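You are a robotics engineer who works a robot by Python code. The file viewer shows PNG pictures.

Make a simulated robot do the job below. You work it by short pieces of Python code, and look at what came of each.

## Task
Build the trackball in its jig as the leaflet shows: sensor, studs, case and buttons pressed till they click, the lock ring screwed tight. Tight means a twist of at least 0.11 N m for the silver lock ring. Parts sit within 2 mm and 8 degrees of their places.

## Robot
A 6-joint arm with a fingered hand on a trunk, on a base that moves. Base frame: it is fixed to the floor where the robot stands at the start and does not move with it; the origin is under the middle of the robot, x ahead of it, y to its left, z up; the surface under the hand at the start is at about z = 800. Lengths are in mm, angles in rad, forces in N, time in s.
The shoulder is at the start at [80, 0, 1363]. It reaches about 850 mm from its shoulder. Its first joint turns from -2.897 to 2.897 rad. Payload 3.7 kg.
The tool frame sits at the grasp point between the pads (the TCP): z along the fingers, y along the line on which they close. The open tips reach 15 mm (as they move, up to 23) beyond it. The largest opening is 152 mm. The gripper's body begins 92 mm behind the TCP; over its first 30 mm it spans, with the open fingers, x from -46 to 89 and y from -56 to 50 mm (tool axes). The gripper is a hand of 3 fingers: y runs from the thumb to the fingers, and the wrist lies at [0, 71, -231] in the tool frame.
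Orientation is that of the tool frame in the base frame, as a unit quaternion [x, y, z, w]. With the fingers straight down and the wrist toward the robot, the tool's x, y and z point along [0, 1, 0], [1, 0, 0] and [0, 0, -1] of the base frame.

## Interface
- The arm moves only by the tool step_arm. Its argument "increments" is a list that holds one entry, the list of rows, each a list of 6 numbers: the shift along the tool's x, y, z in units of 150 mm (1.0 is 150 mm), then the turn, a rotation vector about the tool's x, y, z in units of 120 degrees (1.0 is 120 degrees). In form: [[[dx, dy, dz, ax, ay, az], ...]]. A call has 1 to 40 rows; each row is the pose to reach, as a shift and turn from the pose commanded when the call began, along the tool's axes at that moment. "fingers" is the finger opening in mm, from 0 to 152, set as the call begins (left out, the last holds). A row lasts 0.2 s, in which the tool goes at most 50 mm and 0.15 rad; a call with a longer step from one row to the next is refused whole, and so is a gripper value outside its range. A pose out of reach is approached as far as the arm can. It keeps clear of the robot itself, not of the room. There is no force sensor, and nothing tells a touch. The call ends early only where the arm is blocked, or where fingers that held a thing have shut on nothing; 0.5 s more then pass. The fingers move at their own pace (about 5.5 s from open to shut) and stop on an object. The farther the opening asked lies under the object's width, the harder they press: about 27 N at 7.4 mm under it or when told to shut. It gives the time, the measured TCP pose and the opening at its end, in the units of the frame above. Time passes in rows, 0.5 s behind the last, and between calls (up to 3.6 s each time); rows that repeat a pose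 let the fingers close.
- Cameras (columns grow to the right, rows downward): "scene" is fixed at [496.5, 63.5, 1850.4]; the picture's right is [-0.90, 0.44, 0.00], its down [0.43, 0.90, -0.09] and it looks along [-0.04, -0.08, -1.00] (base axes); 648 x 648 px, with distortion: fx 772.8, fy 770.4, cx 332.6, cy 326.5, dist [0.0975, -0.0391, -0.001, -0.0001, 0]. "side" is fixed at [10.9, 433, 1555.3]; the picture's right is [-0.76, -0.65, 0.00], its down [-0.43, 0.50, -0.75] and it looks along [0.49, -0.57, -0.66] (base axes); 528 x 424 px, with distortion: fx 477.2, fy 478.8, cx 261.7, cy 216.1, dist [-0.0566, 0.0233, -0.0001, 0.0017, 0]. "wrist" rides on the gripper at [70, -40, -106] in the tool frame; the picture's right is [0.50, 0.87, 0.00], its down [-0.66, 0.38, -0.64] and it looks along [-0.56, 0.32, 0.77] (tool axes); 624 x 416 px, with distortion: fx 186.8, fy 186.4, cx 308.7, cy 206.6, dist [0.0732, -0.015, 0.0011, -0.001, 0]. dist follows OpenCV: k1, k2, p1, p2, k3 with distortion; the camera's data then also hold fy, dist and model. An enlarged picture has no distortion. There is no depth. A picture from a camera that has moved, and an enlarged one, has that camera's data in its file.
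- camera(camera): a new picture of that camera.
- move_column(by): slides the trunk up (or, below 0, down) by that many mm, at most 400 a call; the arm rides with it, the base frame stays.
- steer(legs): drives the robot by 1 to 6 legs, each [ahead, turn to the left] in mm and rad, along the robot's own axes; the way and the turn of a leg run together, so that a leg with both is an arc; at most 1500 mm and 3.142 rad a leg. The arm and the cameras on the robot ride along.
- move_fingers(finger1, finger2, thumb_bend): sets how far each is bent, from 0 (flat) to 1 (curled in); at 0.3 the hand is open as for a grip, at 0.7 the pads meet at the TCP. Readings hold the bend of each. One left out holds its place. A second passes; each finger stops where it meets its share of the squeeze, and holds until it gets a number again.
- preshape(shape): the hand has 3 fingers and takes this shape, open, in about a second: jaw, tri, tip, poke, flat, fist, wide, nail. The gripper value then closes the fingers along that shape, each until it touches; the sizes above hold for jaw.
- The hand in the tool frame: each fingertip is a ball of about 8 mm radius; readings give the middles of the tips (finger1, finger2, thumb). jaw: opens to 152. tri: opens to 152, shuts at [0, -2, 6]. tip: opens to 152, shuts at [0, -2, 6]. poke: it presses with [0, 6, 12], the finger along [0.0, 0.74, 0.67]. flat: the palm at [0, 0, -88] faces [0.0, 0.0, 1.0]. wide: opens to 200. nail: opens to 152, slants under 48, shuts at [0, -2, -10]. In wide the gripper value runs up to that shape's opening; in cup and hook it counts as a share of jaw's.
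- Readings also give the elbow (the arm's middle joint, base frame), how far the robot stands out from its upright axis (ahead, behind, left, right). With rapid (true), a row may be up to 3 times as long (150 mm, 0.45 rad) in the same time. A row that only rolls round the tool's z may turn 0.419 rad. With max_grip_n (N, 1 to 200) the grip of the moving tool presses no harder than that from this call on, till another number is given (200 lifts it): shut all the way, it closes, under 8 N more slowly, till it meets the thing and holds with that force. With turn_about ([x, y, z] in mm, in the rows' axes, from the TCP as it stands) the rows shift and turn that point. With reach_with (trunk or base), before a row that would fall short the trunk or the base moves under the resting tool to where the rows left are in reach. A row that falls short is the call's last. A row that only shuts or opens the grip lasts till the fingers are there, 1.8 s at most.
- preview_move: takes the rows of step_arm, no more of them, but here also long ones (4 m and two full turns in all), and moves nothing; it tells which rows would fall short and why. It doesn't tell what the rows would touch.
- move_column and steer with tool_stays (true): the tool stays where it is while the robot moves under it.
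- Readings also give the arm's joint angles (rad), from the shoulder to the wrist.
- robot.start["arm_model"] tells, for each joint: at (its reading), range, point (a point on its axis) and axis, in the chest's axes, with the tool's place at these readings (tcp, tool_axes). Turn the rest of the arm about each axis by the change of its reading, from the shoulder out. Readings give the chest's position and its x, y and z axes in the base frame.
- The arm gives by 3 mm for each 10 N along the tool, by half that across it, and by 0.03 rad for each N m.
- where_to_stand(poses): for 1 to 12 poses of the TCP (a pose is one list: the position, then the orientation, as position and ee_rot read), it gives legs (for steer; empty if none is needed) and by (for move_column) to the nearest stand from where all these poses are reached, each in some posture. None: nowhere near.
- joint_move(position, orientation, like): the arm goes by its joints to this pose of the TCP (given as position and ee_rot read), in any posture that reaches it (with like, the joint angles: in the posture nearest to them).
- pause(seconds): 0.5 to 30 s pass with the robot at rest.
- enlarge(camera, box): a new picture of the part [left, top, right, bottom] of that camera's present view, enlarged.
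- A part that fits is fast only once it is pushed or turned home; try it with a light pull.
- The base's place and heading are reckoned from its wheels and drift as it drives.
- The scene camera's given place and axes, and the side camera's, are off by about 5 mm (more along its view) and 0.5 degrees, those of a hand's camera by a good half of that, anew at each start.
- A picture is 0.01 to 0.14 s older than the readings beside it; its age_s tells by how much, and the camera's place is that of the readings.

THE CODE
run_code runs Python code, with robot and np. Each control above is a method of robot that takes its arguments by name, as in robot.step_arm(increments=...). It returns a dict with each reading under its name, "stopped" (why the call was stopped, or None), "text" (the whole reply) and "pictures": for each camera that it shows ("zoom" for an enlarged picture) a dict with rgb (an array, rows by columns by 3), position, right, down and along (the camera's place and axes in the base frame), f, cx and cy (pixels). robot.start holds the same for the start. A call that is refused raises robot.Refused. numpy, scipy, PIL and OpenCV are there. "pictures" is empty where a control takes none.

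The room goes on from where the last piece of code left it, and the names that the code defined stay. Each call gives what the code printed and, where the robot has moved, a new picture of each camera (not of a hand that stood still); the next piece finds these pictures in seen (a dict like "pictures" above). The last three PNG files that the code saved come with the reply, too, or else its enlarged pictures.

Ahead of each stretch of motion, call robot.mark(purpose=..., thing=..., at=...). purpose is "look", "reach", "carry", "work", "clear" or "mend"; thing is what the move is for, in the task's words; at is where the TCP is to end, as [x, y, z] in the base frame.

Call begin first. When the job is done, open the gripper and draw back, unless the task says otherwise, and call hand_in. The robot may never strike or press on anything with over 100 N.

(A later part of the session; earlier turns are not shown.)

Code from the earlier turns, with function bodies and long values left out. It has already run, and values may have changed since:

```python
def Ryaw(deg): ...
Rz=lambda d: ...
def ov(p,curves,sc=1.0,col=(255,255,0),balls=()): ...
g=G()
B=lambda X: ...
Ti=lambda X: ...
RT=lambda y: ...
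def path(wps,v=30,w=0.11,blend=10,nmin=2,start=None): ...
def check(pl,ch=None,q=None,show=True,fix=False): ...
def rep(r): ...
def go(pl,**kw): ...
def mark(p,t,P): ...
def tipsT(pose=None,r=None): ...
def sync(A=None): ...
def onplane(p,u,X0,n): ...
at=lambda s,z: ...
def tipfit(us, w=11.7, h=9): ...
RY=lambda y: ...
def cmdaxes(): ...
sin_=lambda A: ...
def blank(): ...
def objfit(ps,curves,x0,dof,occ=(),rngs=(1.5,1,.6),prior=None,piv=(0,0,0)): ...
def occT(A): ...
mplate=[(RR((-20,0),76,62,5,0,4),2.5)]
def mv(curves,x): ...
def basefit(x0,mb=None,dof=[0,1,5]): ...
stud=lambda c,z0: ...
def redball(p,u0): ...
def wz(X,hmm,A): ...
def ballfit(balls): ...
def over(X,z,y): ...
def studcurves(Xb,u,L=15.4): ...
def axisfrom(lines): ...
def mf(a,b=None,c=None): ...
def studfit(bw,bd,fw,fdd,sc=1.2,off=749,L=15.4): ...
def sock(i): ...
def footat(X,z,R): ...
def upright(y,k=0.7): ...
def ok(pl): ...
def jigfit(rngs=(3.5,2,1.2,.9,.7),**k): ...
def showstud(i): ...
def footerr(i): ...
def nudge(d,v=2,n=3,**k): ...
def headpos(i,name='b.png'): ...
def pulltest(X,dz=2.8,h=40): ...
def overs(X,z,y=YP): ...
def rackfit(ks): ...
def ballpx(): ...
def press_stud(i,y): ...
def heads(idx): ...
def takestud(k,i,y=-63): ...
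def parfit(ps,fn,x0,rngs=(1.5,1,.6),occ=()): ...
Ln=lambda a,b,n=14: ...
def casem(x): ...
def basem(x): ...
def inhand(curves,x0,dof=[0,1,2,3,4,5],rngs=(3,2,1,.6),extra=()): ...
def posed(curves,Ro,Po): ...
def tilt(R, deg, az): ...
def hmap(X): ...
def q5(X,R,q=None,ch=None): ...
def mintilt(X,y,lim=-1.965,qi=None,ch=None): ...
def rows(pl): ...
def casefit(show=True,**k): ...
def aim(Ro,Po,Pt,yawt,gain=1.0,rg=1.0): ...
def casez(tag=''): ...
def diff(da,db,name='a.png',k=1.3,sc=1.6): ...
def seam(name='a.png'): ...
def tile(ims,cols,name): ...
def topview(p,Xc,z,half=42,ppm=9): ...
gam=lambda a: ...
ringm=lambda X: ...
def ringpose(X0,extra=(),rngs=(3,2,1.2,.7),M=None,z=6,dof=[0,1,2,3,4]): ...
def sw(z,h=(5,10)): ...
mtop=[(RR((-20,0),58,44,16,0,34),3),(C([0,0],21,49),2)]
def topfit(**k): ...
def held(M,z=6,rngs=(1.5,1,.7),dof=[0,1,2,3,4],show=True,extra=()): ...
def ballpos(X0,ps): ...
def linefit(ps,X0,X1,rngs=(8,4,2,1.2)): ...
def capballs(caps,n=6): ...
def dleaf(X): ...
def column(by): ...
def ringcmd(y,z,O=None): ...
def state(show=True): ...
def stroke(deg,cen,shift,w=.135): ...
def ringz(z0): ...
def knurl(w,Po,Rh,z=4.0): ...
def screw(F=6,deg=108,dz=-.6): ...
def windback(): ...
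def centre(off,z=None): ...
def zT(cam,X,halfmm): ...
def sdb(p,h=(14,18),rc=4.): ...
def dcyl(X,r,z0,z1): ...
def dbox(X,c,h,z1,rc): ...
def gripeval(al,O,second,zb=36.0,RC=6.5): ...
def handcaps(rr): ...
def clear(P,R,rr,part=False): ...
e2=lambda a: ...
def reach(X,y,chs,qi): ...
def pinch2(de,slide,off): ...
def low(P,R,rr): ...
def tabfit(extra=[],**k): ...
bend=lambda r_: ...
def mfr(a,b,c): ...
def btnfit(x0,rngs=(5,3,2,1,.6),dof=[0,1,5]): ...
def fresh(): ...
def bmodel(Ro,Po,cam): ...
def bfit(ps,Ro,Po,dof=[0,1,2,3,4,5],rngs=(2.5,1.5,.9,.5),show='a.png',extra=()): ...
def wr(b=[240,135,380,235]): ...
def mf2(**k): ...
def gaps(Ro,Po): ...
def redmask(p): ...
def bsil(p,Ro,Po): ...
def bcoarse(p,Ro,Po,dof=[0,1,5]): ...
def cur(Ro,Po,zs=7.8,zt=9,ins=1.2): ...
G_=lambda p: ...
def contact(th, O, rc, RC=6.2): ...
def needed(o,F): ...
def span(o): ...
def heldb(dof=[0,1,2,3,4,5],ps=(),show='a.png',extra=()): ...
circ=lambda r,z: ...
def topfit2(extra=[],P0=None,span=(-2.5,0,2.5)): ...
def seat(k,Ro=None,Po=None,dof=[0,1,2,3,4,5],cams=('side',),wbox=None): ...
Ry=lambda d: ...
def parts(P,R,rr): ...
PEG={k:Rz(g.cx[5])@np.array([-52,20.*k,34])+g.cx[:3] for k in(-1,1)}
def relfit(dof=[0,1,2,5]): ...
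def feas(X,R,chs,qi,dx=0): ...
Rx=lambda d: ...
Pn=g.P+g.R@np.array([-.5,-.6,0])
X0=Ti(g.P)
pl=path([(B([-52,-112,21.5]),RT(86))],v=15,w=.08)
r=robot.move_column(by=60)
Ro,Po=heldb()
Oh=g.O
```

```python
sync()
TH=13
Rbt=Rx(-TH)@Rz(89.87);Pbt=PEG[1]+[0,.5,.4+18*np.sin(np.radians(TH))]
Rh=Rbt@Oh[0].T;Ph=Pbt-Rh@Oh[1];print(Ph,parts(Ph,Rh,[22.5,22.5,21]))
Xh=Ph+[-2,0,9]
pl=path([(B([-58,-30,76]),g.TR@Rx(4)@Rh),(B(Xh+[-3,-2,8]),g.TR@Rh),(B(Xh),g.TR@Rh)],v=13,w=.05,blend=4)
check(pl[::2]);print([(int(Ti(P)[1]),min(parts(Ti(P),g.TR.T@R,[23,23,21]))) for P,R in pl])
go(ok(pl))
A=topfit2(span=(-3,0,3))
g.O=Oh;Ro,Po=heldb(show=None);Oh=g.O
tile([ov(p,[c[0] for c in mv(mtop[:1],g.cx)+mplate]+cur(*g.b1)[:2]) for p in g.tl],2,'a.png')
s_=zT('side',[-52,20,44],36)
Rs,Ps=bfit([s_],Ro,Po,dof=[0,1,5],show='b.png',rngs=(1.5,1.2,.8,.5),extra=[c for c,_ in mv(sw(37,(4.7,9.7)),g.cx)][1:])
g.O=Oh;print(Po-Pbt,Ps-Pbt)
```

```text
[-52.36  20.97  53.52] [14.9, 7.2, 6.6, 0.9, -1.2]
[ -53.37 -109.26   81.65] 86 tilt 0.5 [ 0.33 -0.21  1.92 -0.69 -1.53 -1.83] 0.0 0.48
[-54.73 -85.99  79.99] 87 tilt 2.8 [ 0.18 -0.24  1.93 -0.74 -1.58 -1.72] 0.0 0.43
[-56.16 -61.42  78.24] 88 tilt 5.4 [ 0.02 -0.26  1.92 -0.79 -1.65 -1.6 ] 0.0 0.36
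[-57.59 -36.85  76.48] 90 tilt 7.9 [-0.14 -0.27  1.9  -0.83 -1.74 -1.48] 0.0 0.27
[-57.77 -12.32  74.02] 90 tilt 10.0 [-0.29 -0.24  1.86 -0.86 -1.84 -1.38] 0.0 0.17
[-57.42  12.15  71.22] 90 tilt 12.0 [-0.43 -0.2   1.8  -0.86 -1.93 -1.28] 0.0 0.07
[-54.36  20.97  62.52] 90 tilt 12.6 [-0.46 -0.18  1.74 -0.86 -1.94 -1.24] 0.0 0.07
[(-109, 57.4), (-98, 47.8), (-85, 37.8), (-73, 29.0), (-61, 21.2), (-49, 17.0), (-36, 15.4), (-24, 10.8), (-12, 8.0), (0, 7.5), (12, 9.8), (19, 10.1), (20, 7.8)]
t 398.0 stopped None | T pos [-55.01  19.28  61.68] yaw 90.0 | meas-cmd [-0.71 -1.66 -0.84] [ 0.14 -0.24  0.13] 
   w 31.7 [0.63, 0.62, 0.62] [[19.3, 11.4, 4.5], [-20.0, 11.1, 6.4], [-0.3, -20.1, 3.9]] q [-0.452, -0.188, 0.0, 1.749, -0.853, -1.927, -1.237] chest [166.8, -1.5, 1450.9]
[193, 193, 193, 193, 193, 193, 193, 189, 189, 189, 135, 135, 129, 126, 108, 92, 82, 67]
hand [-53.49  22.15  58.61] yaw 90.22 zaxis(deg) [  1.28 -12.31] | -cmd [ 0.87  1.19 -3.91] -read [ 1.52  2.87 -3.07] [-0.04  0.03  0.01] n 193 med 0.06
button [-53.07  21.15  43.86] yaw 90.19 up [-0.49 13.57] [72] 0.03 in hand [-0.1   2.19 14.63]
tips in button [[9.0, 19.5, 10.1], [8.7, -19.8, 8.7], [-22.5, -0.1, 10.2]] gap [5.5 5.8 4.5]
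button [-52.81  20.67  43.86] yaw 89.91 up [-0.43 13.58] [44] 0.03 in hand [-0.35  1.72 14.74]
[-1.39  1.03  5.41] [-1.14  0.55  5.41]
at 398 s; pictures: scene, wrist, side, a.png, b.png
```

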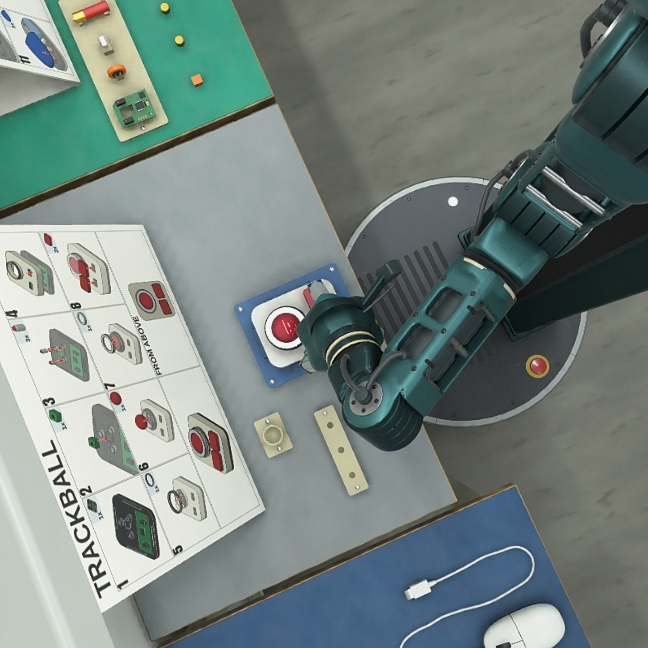

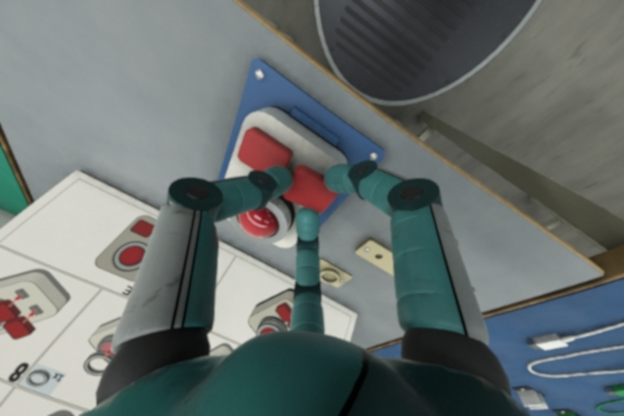

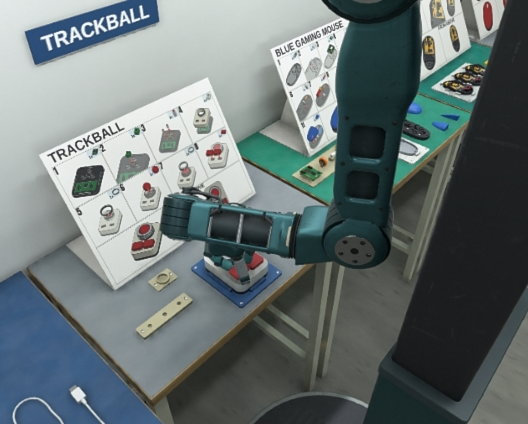

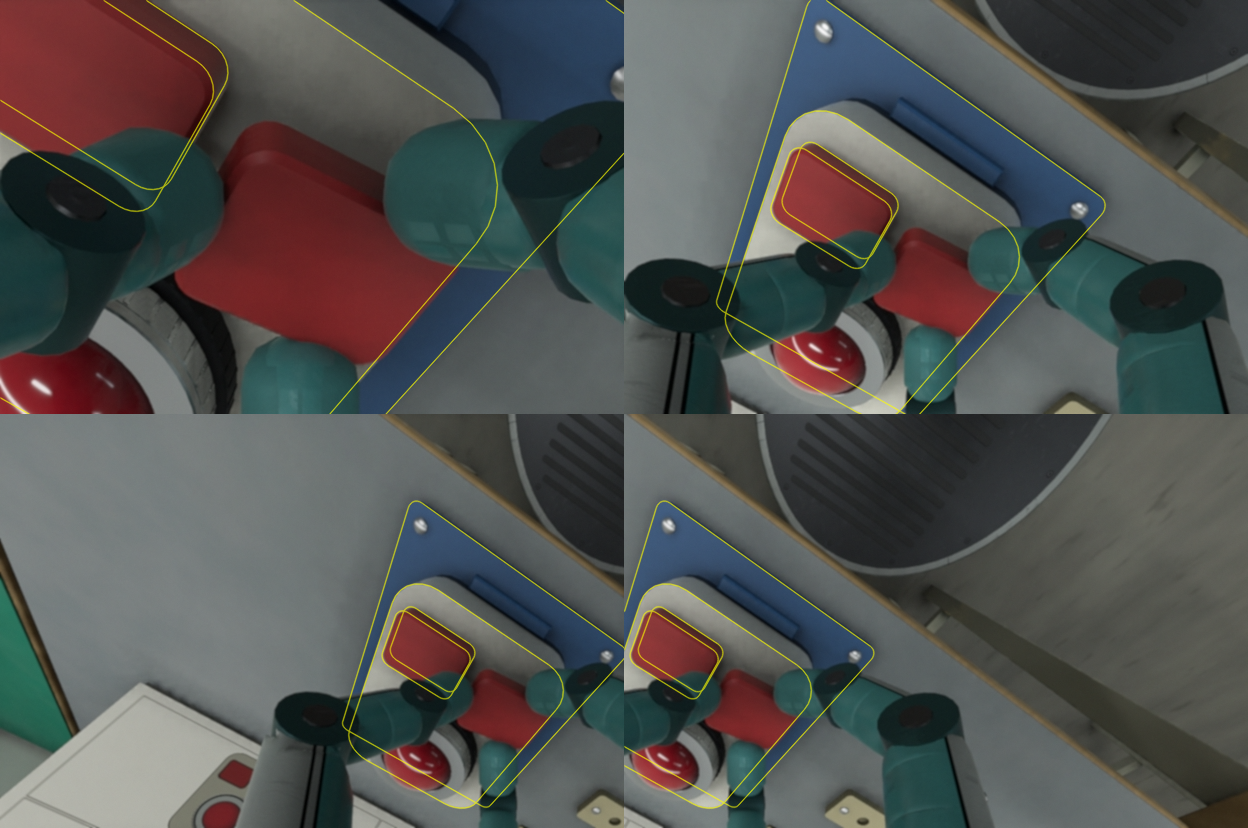

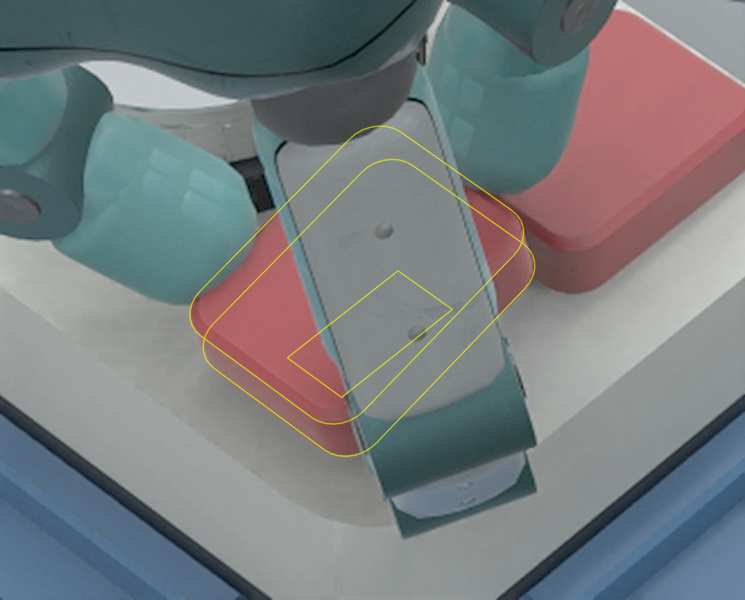

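```python
sync();P0=g.P.copy()
go(ok(path([(P0+g.TR@np.array([1.1,-.65,-2.4]),g.R),(P0+g.TR@np.array([1.1,-.65,-4.4]),g.R)],v=1.6,nmin=4,blend=.5)))
def chk():
    global Oh,Ro,Po,s_
    A=topfit2(span=(-1,1))
    g.O=Oh;Ro,Po=heldb(extra=cur(*g.b1)[:2]);Oh=g.O
    s_=zT('side',[-52,20,44],36)
    Rs,Ps=bfit([s_],Ro,Po,dof=[0,1,5],show='b.png',rngs=(1.5,1.2,.8,.5),extra=[c for c,_ in mv(sw(37,(4.7,9.7)),g.cx)][1:])
    g.O=Oh;print(Po-Pbt,Ps-Pbt,'outer edge',Po+Ro@[18,0,0],'thumb',tipsT((A[1],A[0]))[2])
chk()
```

```text
t 399.5 stopped None | T pos [-52.8   19.52  55.77] yaw 90.01 | meas-cmd [-0.49 -1.97  1.56] [ 0.36 -0.24  0.13] 
   w 31.6 [0.63, 0.62, 0.62] [[19.3, 11.4, 4.5], [-20.0, 11.1, 6.4], [-0.3, -20.1, 3.9]] q [-0.447, -0.187, 0.0, 1.737, -0.852, -1.916, -1.234] chest [166.8, -1.4, 1450.9]
[190, 190, 190, 190, 190, 190, 190, 190]
hand [-52.81  21.47  56.04] yaw 90.26 zaxis(deg) [  1.26 -12.17] | -cmd [-0.42 -0.03  1.83] -read [-0.    1.96  0.27] [-0.12  0.05  0.05] n 190 med 0.06
button [-52.31  20.43  41.18] yaw 90.06 up [-0.2 13.7] [72] 0.02 in hand [-0.18  2.13 14.75]
tips in button [[8.9, 19.7, 10.1], [8.8, -19.6, 9.0], [-22.5, 0.0, 10.2]] gap [5.7 5.6 4.5]
button [-52.09  20.    41.18] yaw 89.8 up [-0.14 13.7 ] [44] 0.03 in hand [-0.4   1.71 14.84]
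[-0.64  0.31  2.73] [-0.41 -0.12  2.73] outer edge [-52.33  37.9   36.88] thumb [-52.33   1.    56.51]
at 399 s; pictures: scene, wrist, side, a.png, b.png
```

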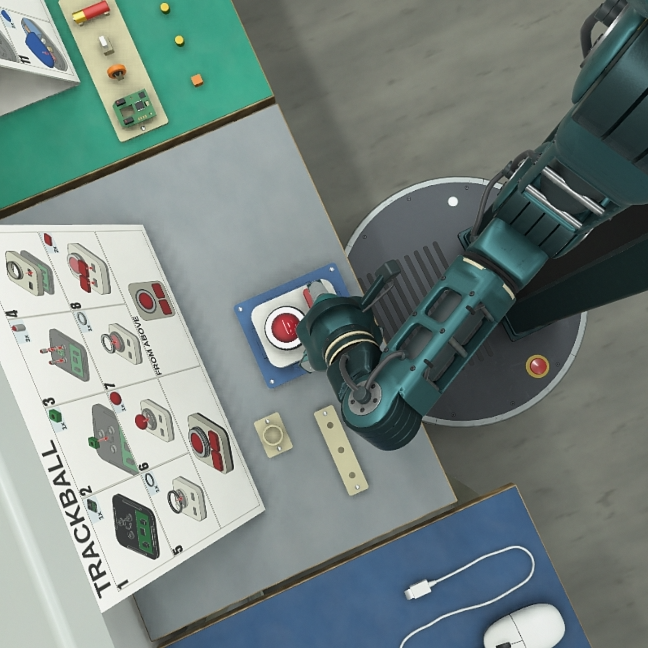

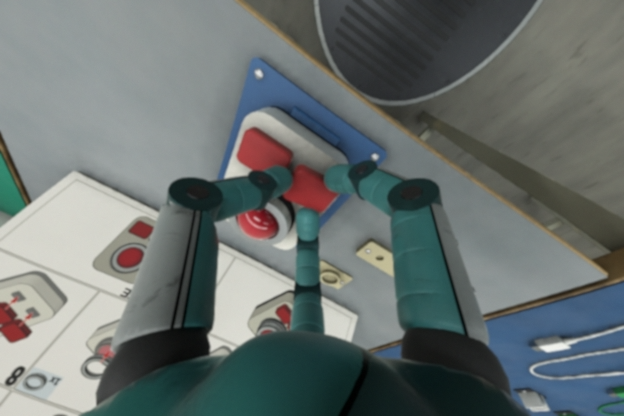

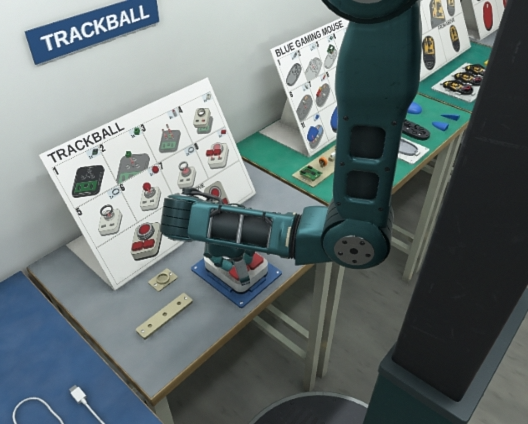

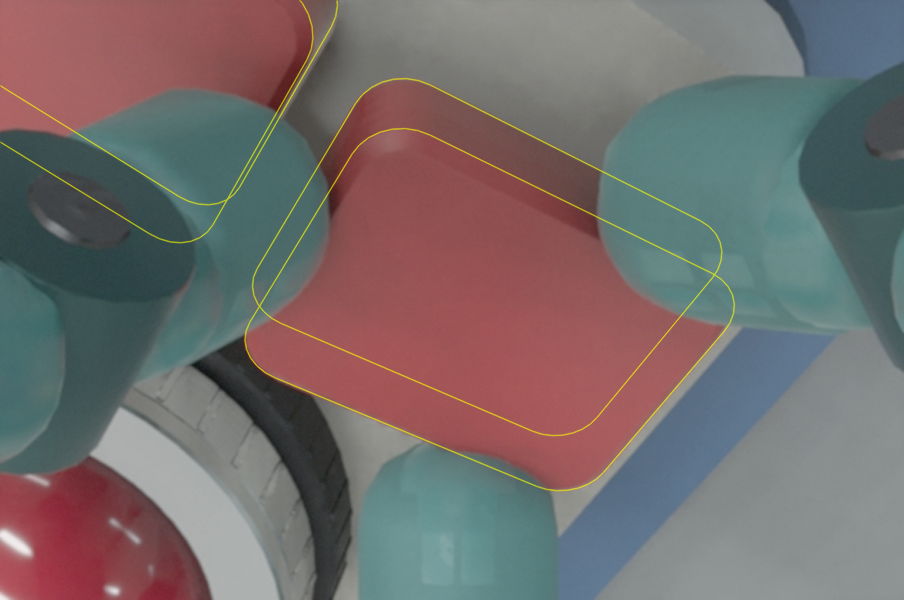

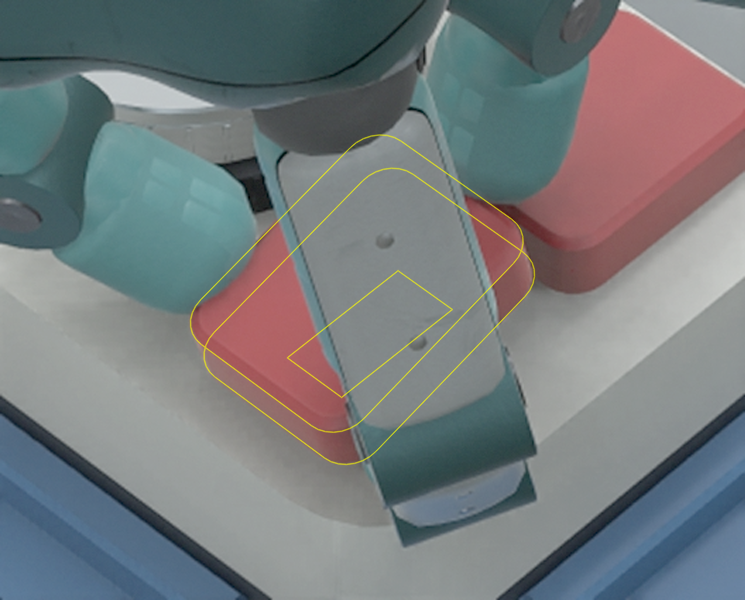

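```python
nudge([.45,0,-2.9],v=1.3,n=3)
chk()
```

```text
t 400.8 stopped None | T pos [-53.53  20.29  51.27] yaw 90.01 | meas-cmd [-1.64 -1.15 -0.04] [ 0.36 -0.24  0.13] 
   w 31.5 [0.63, 0.62, 0.62] [[20.2, 11.5, 6.2], [-20.2, 12.3, 5.6], [-0.3, -20.1, 3.9]] q [-0.452, -0.188, 0.0, 1.728, -0.848, -1.913, -1.222] chest [166.5, -1.5, 1450.9]
[188, 188, 188, 188, 188, 188, 188, 156]
hand [-53.79  22.01  53.49] yaw 90.23 zaxis(deg) [  1.26 -12.16] | -cmd [-1.85  0.51  2.18] -read [-0.26  1.72  2.23] [-0.11  0.04  0.01] n 188 med 0.06
button [-52.98  21.37  39.32] yaw 90.55 up [-4.58 11.98] [98] 0.06 in hand [-0.51  2.38 14.  ]
tips in button [[9.3, 20.2, 9.0], [9.8, -20.2, 7.2], [-22.5, -0.3, 10.2]] gap [6.2 6.2 4.5]
button [-52.84  20.97  39.32] yaw 90.3 up [-4.52 12.  ] [66] 0.08 in hand [-0.65  1.99 14.09]
[-1.3   1.25  0.87] [-1.17  0.86  0.87] outer edge [-53.15  38.96  35.53] thumb [-53.33   1.54  53.96]
at 401 s; pictures: scene, wrist, side, a.png, b.png
```

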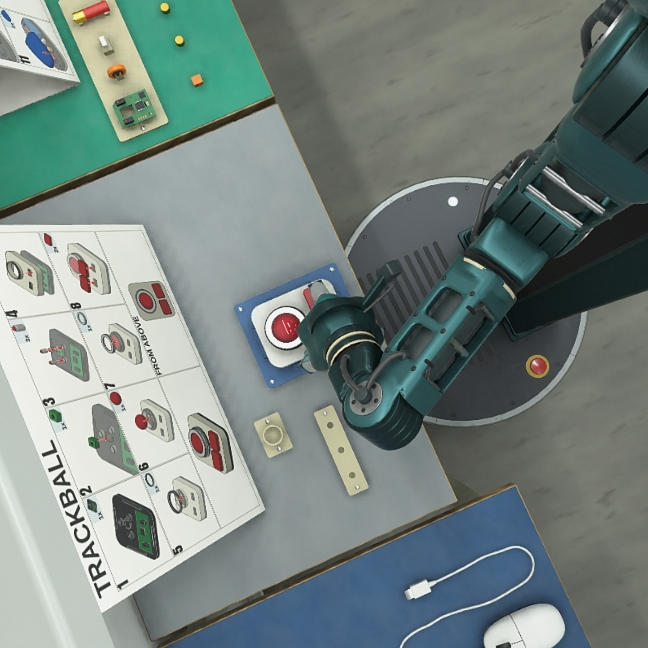

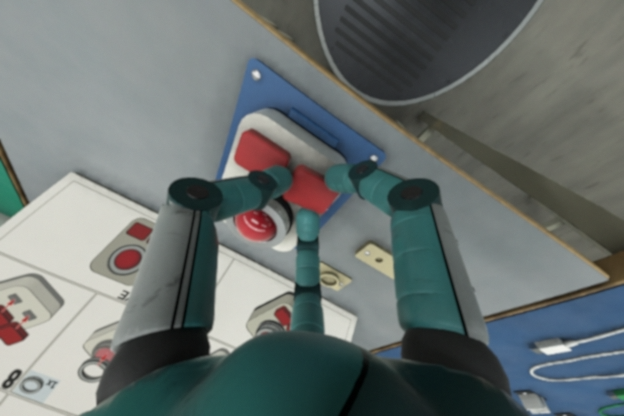

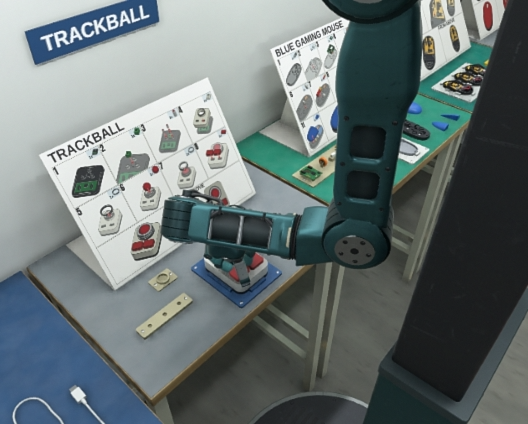

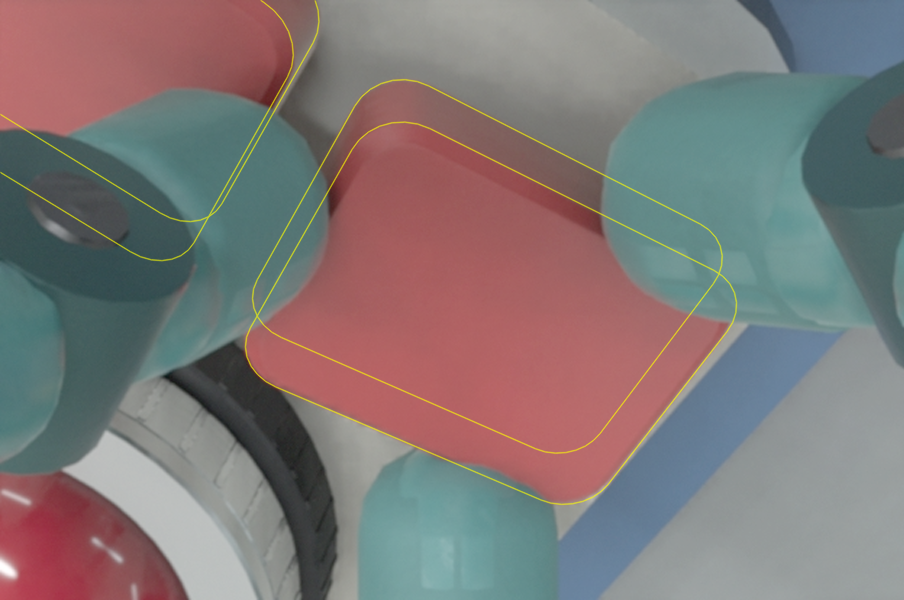

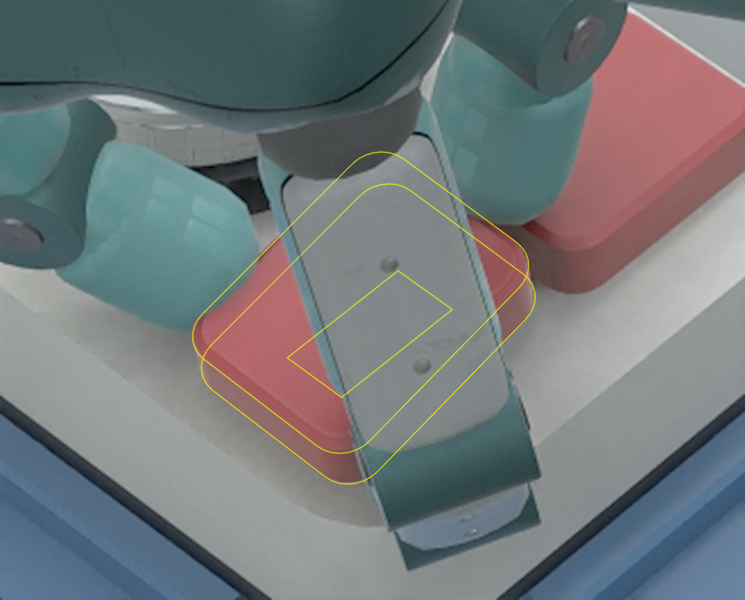

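```python
nudge([.95,-.9,0],v=1,n=2)
chk()
```

```text
t 401.9 stopped None | T pos [-52.64  17.82  51.47] yaw 90.03 | meas-cmd [-1.76 -2.72  0.16] [-0.09 -0.01  0.11] 
   w 31.5 [0.63, 0.62, 0.62] [[20.2, 11.5, 6.2], [-21.4, 12.1, 6.8], [-0.3, -20.1, 3.9]] q [-0.45, -0.183, 0.0, 1.719, -0.853, -1.913, -1.223] chest [166.9, -1.4, 1450.8]
[190, 190, 190, 190, 190, 190, 189, 189]
hand [-52.94  20.59  53.05] yaw 90.31 zaxis(deg) [  1.05 -12.45] | -cmd [-1.95 -0.02  1.74] -read [-0.3   2.77  1.58] [0.05 0.06 0.08] n 189 med 0.06
button [-52.02  19.86  37.1 ] yaw 90.63 up [-0.96  6.94] [98] 0.04 in hand [-0.64  2.76 15.74]
tips in button [[9.7, 20.8, 8.6], [10.1, -20.8, 8.0], [-21.6, 0.4, 14.0]] gap [6.8 6.8 3.6]
button [-51.94  19.9   37.1 ] yaw 90.81 up [-0.99  6.94] [68] 0.09 in hand [-0.72  2.79 15.73]
[-0.35 -0.25 -1.35] [-0.27 -0.22 -1.35] outer edge [-52.22  37.73  34.91] thumb [-52.46   0.12  53.62]
at 402 s; pictures: scene, wrist, side, a.png, b.png
```

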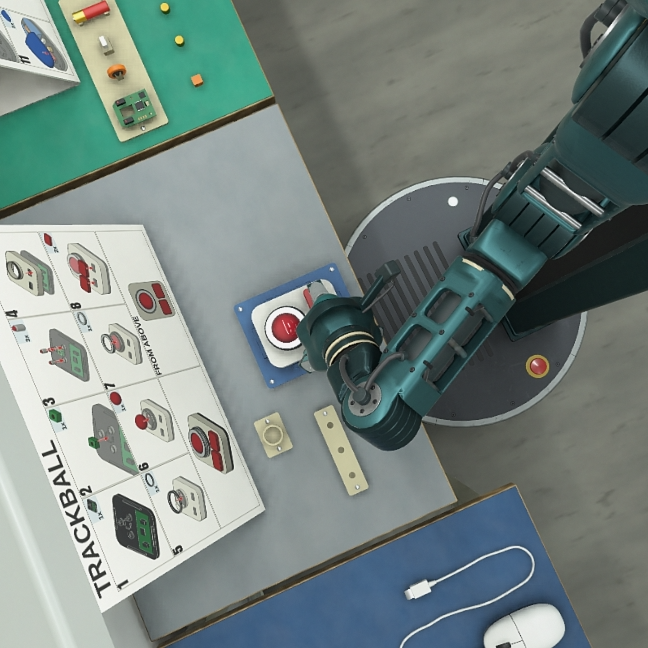

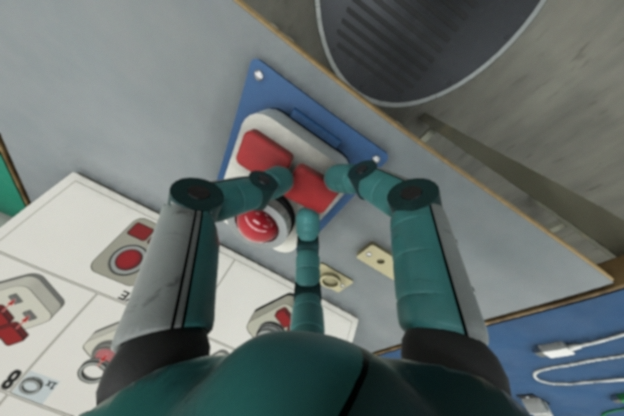

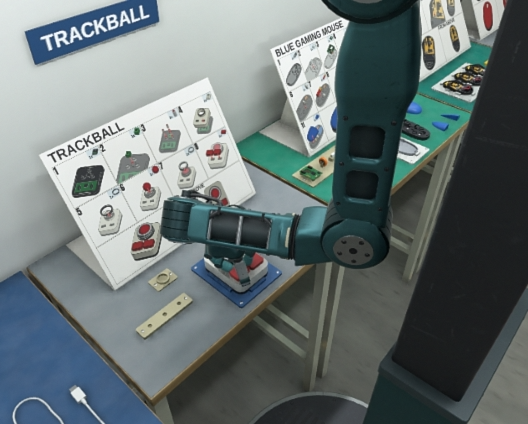

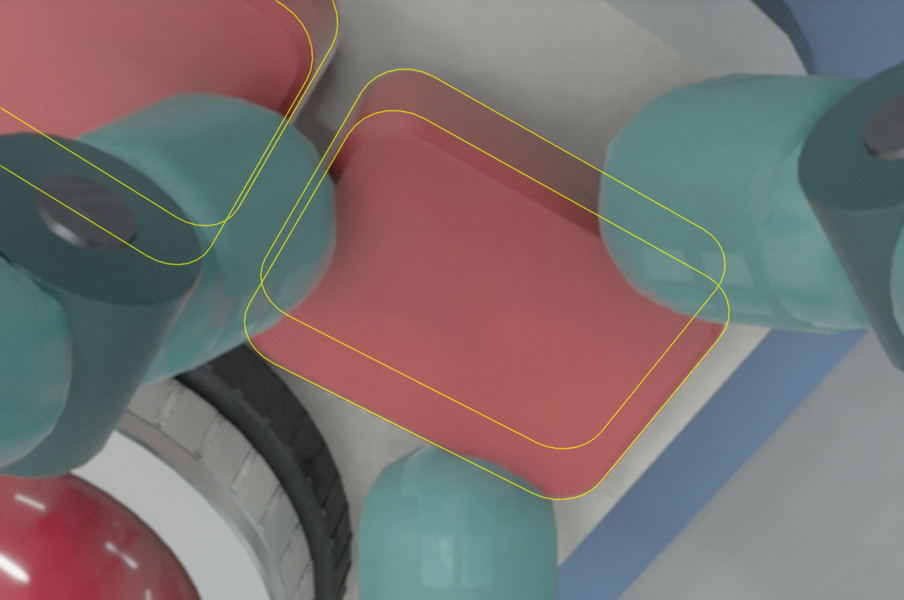

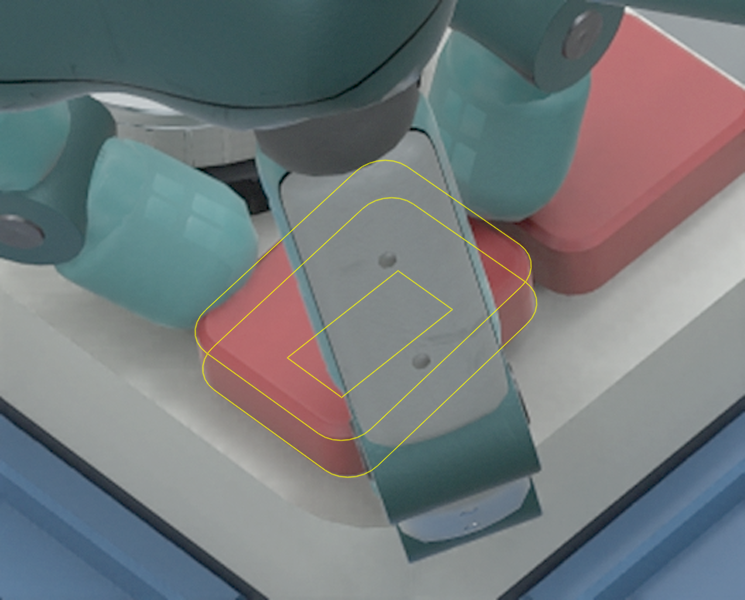

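```python
sync()
Xc=np.array([PEG[1][0],PEG[1][1],64.5])
mark('reach','second red button',B(Xc))
pl=[(g.P,g.R)]*2+path([(g.P+g.TR@np.array([0,0,8]),g.R),(B(Xc),RT(90))],v=4,w=.06,nmin=4,blend=1.5)
go(ok(pl),fingers=39)
A=topfit2(span=(-2,0,2))
Ro,Po=seat(1,Rz(89.9),PEG[1]+[0,0,1.6]);g.s0=zT('side',[-52,5,38],42)
```

```text
t 404.9 stopped None | T pos [-52.77  17.17  64.61] yaw 90.15 | meas-cmd [-1.18 -2.41  0.11] [0.   0.11 0.15] 
   w 39.6 [0.6, 0.59, 0.6] [[24.7, 14.0, 6.0], [-24.9, 14.2, 5.8], [0.5, -28.2, 5.8]] q [-0.237, -0.23, 0.0, 1.88, -0.691, -1.805, -1.415] chest [167.0, -1.3, 1450.9]
[199, 199, 199, 199, 199, 199, 199, 199, 198, 198, 198, 198, 198, 198, 198, 138, 114, 109]
hand [-50.95  20.37  64.  ] yaw 90.39 zaxis(deg) [-0.06  0.16] | -cmd [ 0.73  0.76 -0.5 ] -read [ 1.82  3.2  -0.61] [ 0.16 -0.06  0.03] n 198 med 0.08
button [-51.87  19.98  35.59] yaw 91.0 up [0.27 0.05] [127, 84] 0.07 in hand [ 0.9  -0.46 28.41]
off [-0.2   0.37  1.59]
at 405 s; pictures: scene, wrist, side, a.png
```

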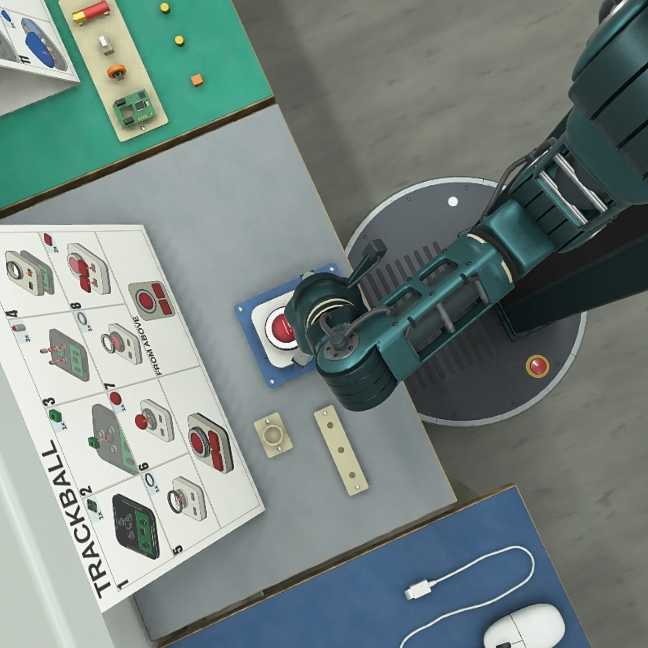

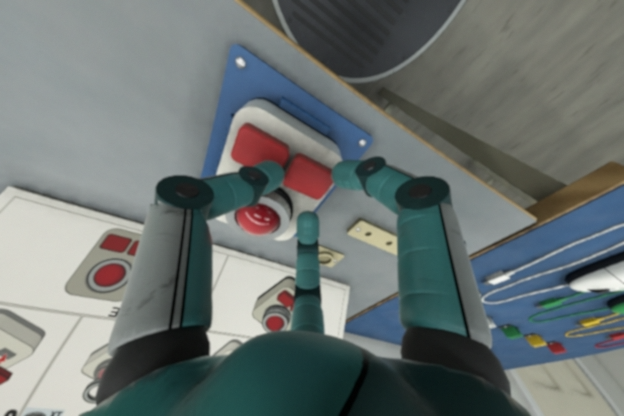

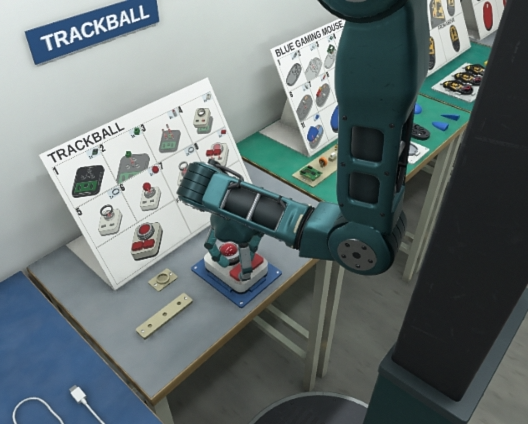

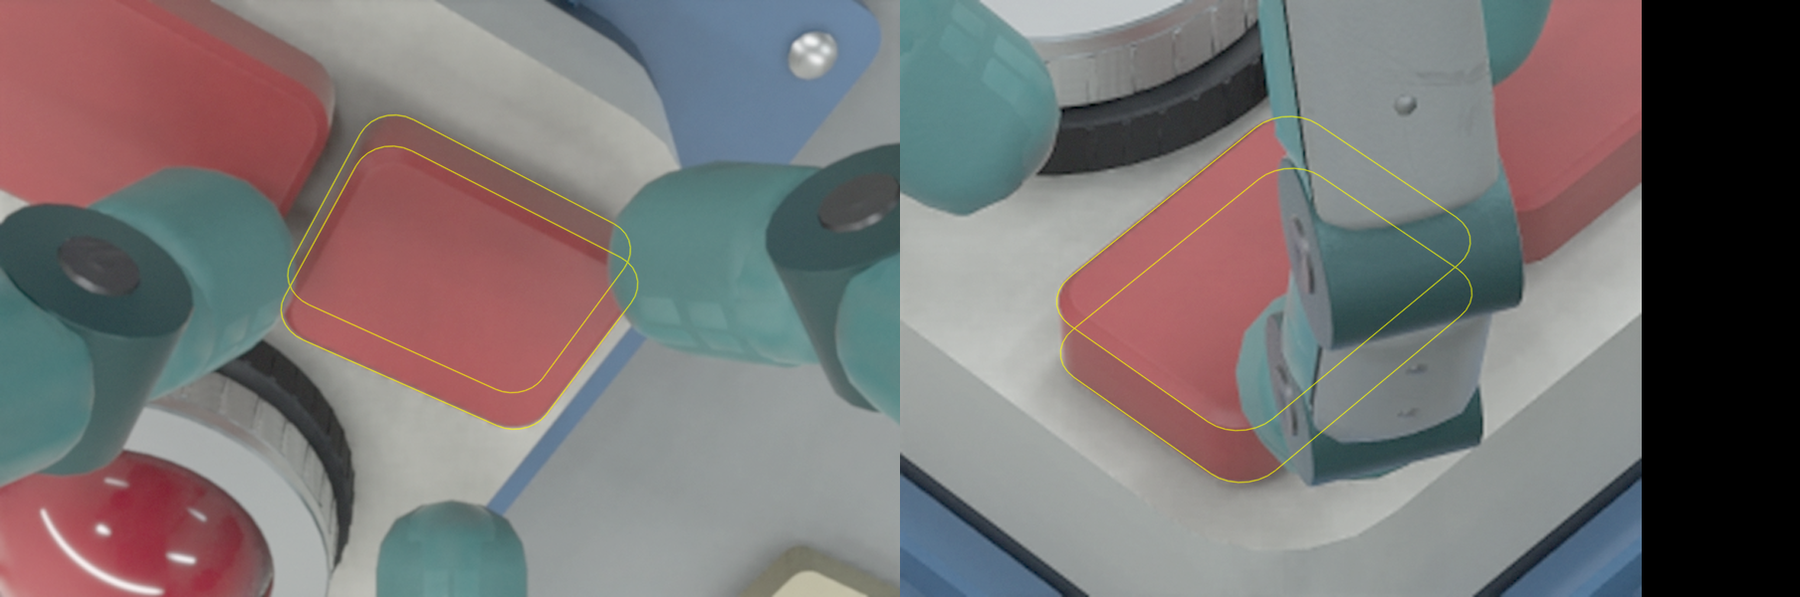

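```python
Xd=np.array([PEG[1][0]-.2,PEG[1][1]-.3,49.3])
mark('work','second red button',B(Xd))
pl=[(g.P,g.R)]*6+path([(B(Xd),g.R)],v=3,nmin=5);pl+=[pl[-1]]
go(ok(pl),fingers=0,max_grip_n=12)
A=topfit2(P0=[Xd[0],Xd[1],57.5],span=(-1.2,1.2))
Ro,Po=seat(1,Rz(89.9),PEG[1]+[0,0,.9],dof=[0,1,2,5])
g.s1=zT('side',[-52,5,38],42)
tile([ov(G_(p),cur(Ro,Po)[:2]+cur(*g.b1)[:2],1.7) for p in (g.s0,g.s1)],2,'b.png')
```

```text
t 409.0 stopped None | T pos [-54.43  18.81  57.21] yaw 90.15 | meas-cmd [-2.57 -0.41  7.91] [-0.   -0.11  0.15] 
   w 0.1 [0.71, 0.71, 0.7] [[6.1, 2.7, 6.5], [-6.6, 3.4, 5.4], [0.1, -7.2, 6.2]] q [-0.236, -0.227, 0.0, 1.852, -0.686, -1.782, -1.398] chest [165.3, -1.5, 1451.7]
[182, 182, 182, 182, 182, 182, 182, 182]
hand [-51.69  20.95  57.55] yaw 90.41 zaxis(deg) [ 0.24 -0.02] | -cmd [0.18 1.64 8.25] -read [2.74 2.14 0.35] [-0.02 -0.13  0.05] n 182 med 0.05
button [-51.63  19.76  34.46] yaw 90.87 up [0. 0.] [73, 89] 0.07 in hand [ 0.04 -1.19 23.09]
off [0.05 0.14 0.46]
at 409 s; pictures: scene, wrist, side, a.png, b.png
```

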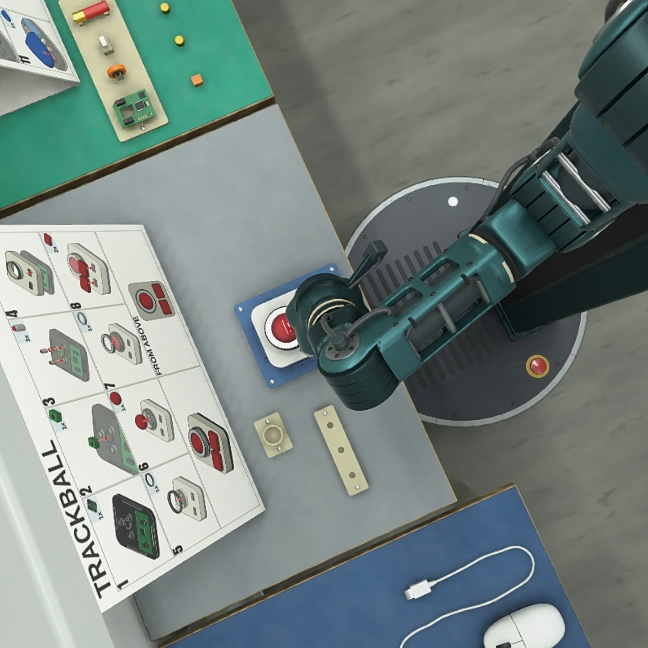

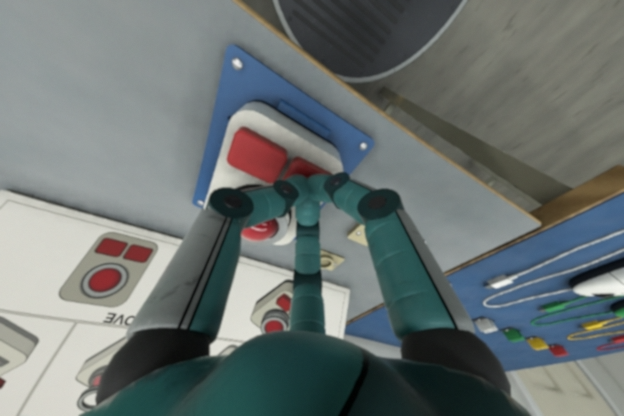

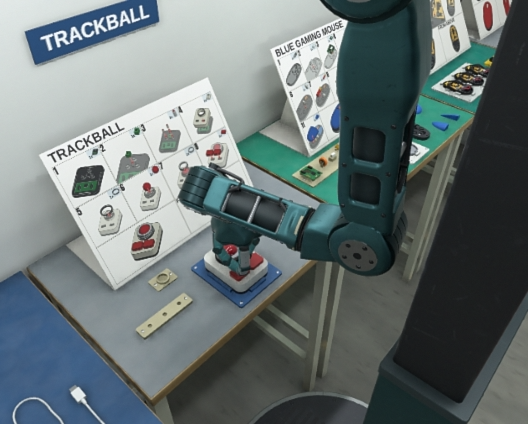

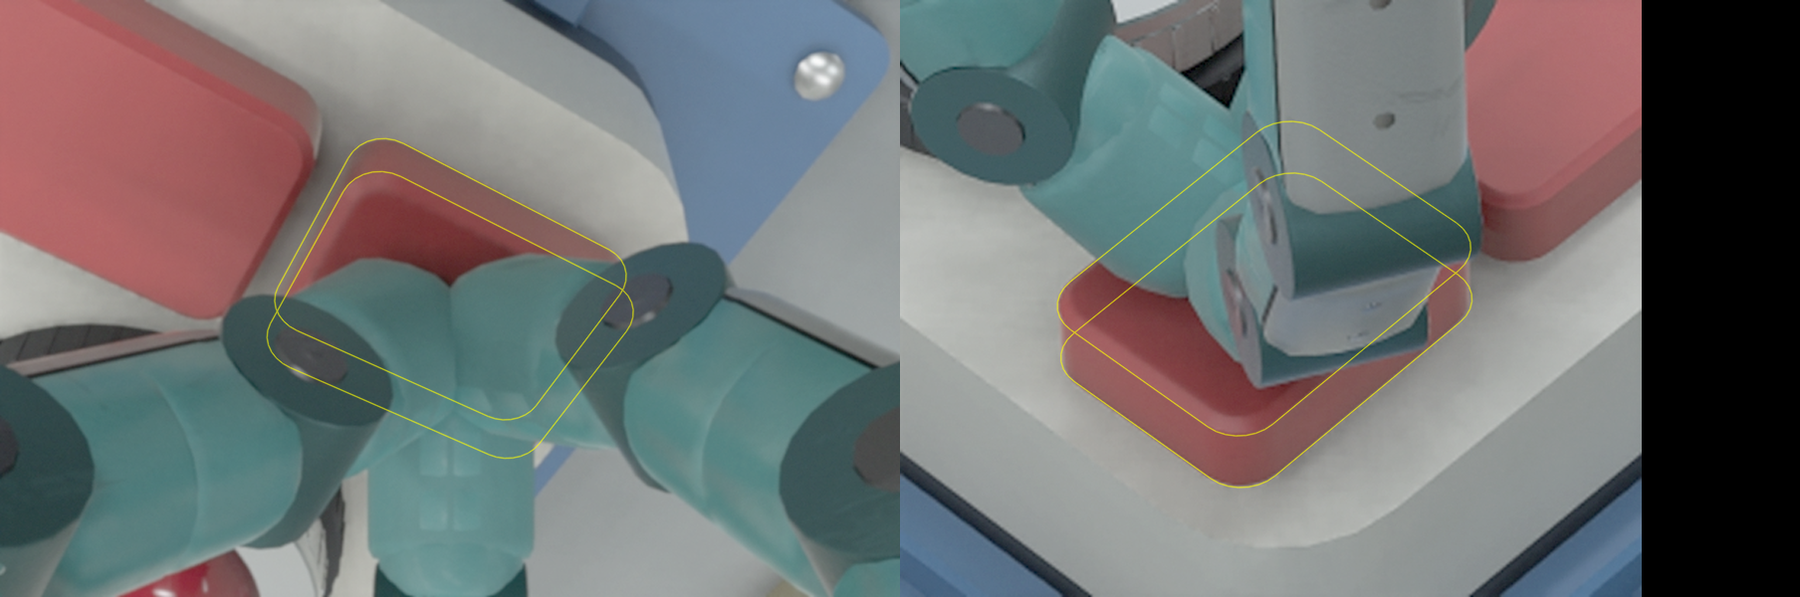

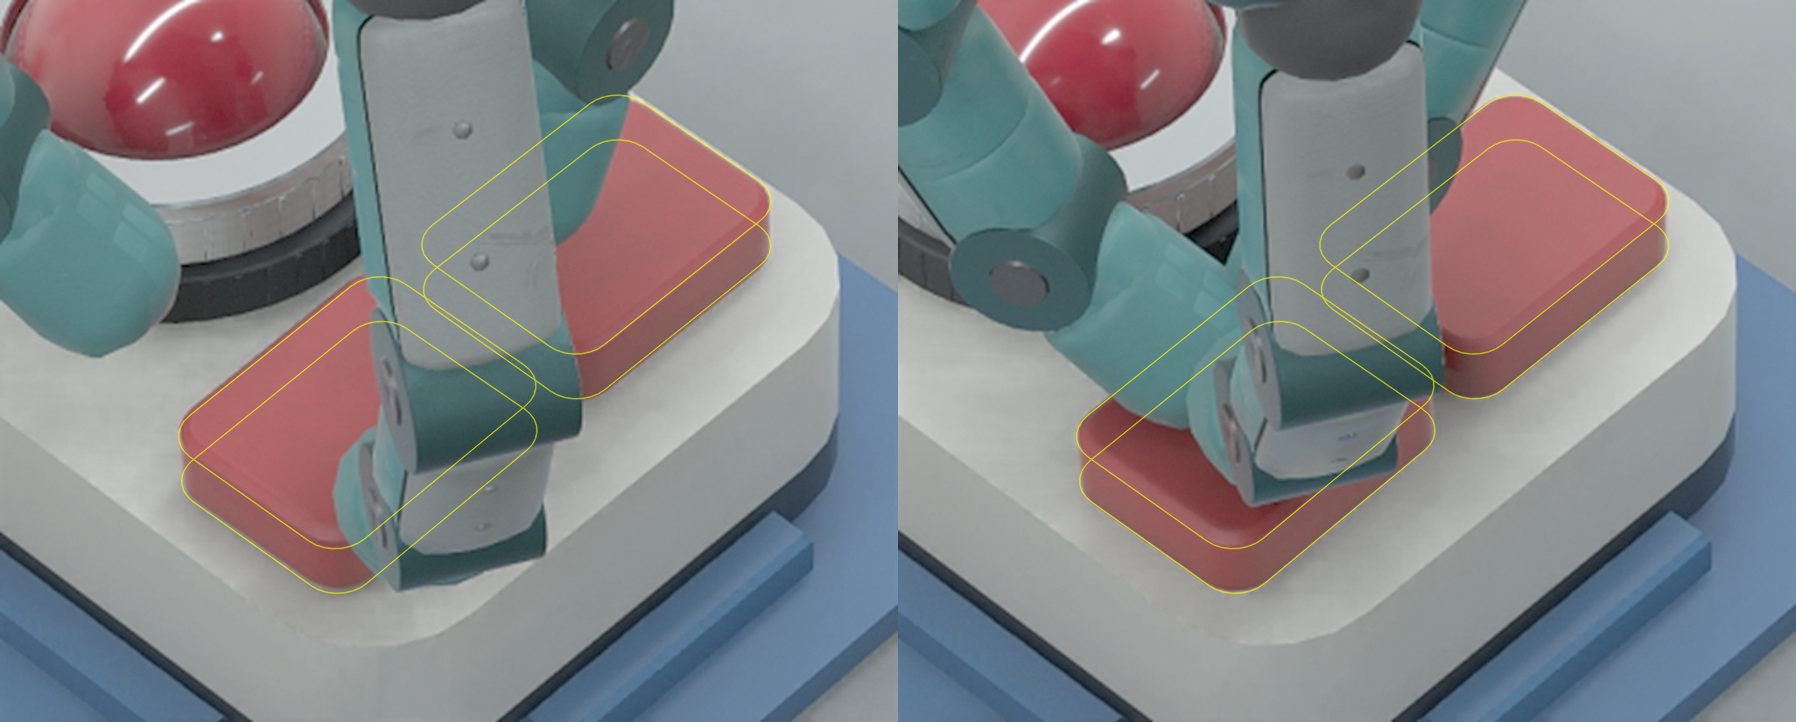

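```python
Rh=Rx(-16.5)@Ryaw(90);Ph=PEG[1]+[0,7.5,10.3]-Rh@np.array([0,11.5,5.8])
print(Ph,parts(Ph,Rh,[27.5,27.5,27.5]),parts(Ph,Rh,[23,23,21]))
Xc=np.array([PEG[1][0],PEG[1][1],63.5])
mark('reach','second red button',B(Ph))
go(ok(path([(B(Xc),g.R)],v=6,nmin=3)))
A=topfit2(span=(-1.2,1.2))
Ro,Po=seat(1,Rz(90.5),PEG[1]+[0,0,.9],dof=[0,1,2,5]);g.b2=(Ro,Po)
pl=path([(B(Ph+[0,0,10.5]),g.TR@Rh)],v=3,w=.05,nmin=7);pl+=path([(B(Ph),g.TR@Rh)],v=3.5,nmin=4,start=pl[-1])
check(pl);print(robot.preview_move(increments=rows(pl))['text'][:150])
```

```text
[-51.67  17.74  53.13] [10.4, 2.9, 1.6, -0.5, 1.7] [11.7, 4.0, 3.1, 0.1, -0.2]
t 410.1 stopped None | T pos [-55.15  16.78  64.21] yaw 90.15 | meas-cmd [-3.58 -2.71  0.71] [ 0.11 -0.    0.15] 
   w 0.1 [0.7, 0.7, 0.7] [[6.1, 2.7, 6.5], [-6.6, 3.4, 5.4], [0.1, -7.2, 6.2]] q [-0.237, -0.232, 0.0, 1.88, -0.691, -1.801, -1.414] chest [167.3, -1.5, 1450.6]
[182, 182, 182, 182, 182, 182, 182, 182]
hand [-52.24  19.92  63.07] yaw 90.33 zaxis(deg) [ 0.12 -0.09] | -cmd [-0.57  0.3  -0.43] -read [ 2.91  3.14 -1.14] [-0.21 -0.12 -0.02] n 182 med 0.06
button [-51.75  19.61  34.74] yaw 90.96 up [0. 0.] [82, 112] 0.08 in hand [-0.43 -0.26 28.33]
off [-0.07 -0.    0.74]
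[-51.67  19.51  63.51] 90 tilt 0.9 [-0.26 -0.22  1.86 -0.7  -1.82 -1.39] 0.0 0.19
[-51.67  19.25  63.52] 90 tilt 3.2 [-0.3  -0.21  1.84 -0.74 -1.84 -1.37] 0.0 0.16
[-51.67  18.97  63.54] 90 tilt 5.7 [-0.34 -0.2   1.82 -0.77 -1.87 -1.34] 0.0 0.14
[-51.67  18.68  63.56] 90 tilt 8.2 [-0.37 -0.19  1.79 -0.81 -1.9  -1.32] 0.0 0.11
[-51.67  18.39  63.58] 90 tilt 10.8 [-0.41 -0.18  1.76 -0.84 -1.92 -1.29] 0.0 0.08
[-51.67  18.1   63.6 ] 90 tilt 13.3 [-0.44 -0.16  1.73 -0.87 -1.95 -1.27] 0.0 0.06
[-51.67  17.84  63.62] 90 tilt 15.6 [-0.47 -0.15  1.7  -0.9  -1.97 -1.25] 0.0 0.04
[-51.67  17.74  63.63] 90 tilt 16.5 [-0.48 -0.14  1.69 -0.91 -1.98 -1.24] 0.0 0.03
[-51.67  17.74  62.53] 90 tilt 16.5 [-0.48 -0.14  1.68 -0.91 -1.98 -1.24] 0.0 0.03
[-51.67  17.74  59.87] 90 tilt 16.5 [-0.48 -0.14  1.67 -0.91 -1.97 -1.23] 0.0 0.04
[-51.67  17.74  56.89] 90 tilt 16.5 [-0.48 -0.14  1.66 -0.9  -1.96 -1.22] 0.0 0.04
[-51.67  17.74  54.22] 90 tilt 16.5 [-0.48 -0.14  1.65 -0.9  -1.96 -1.21] 0.0 0.05
[-51.67  17.74  53.13] 90 tilt 16.5 [-0.48 -0.14  1.64 -0.9  -1.96 -1.21] 0.0 0.05
every row is in reach
fingertips at the last pose, as now bent (base frame): [[454.0, -22.0, 848.0], [466.0, -22.0, 848.0], [459.0, -31.0, 851.0]]
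at 410 s; pictures: scene, wrist, side, a.png
```

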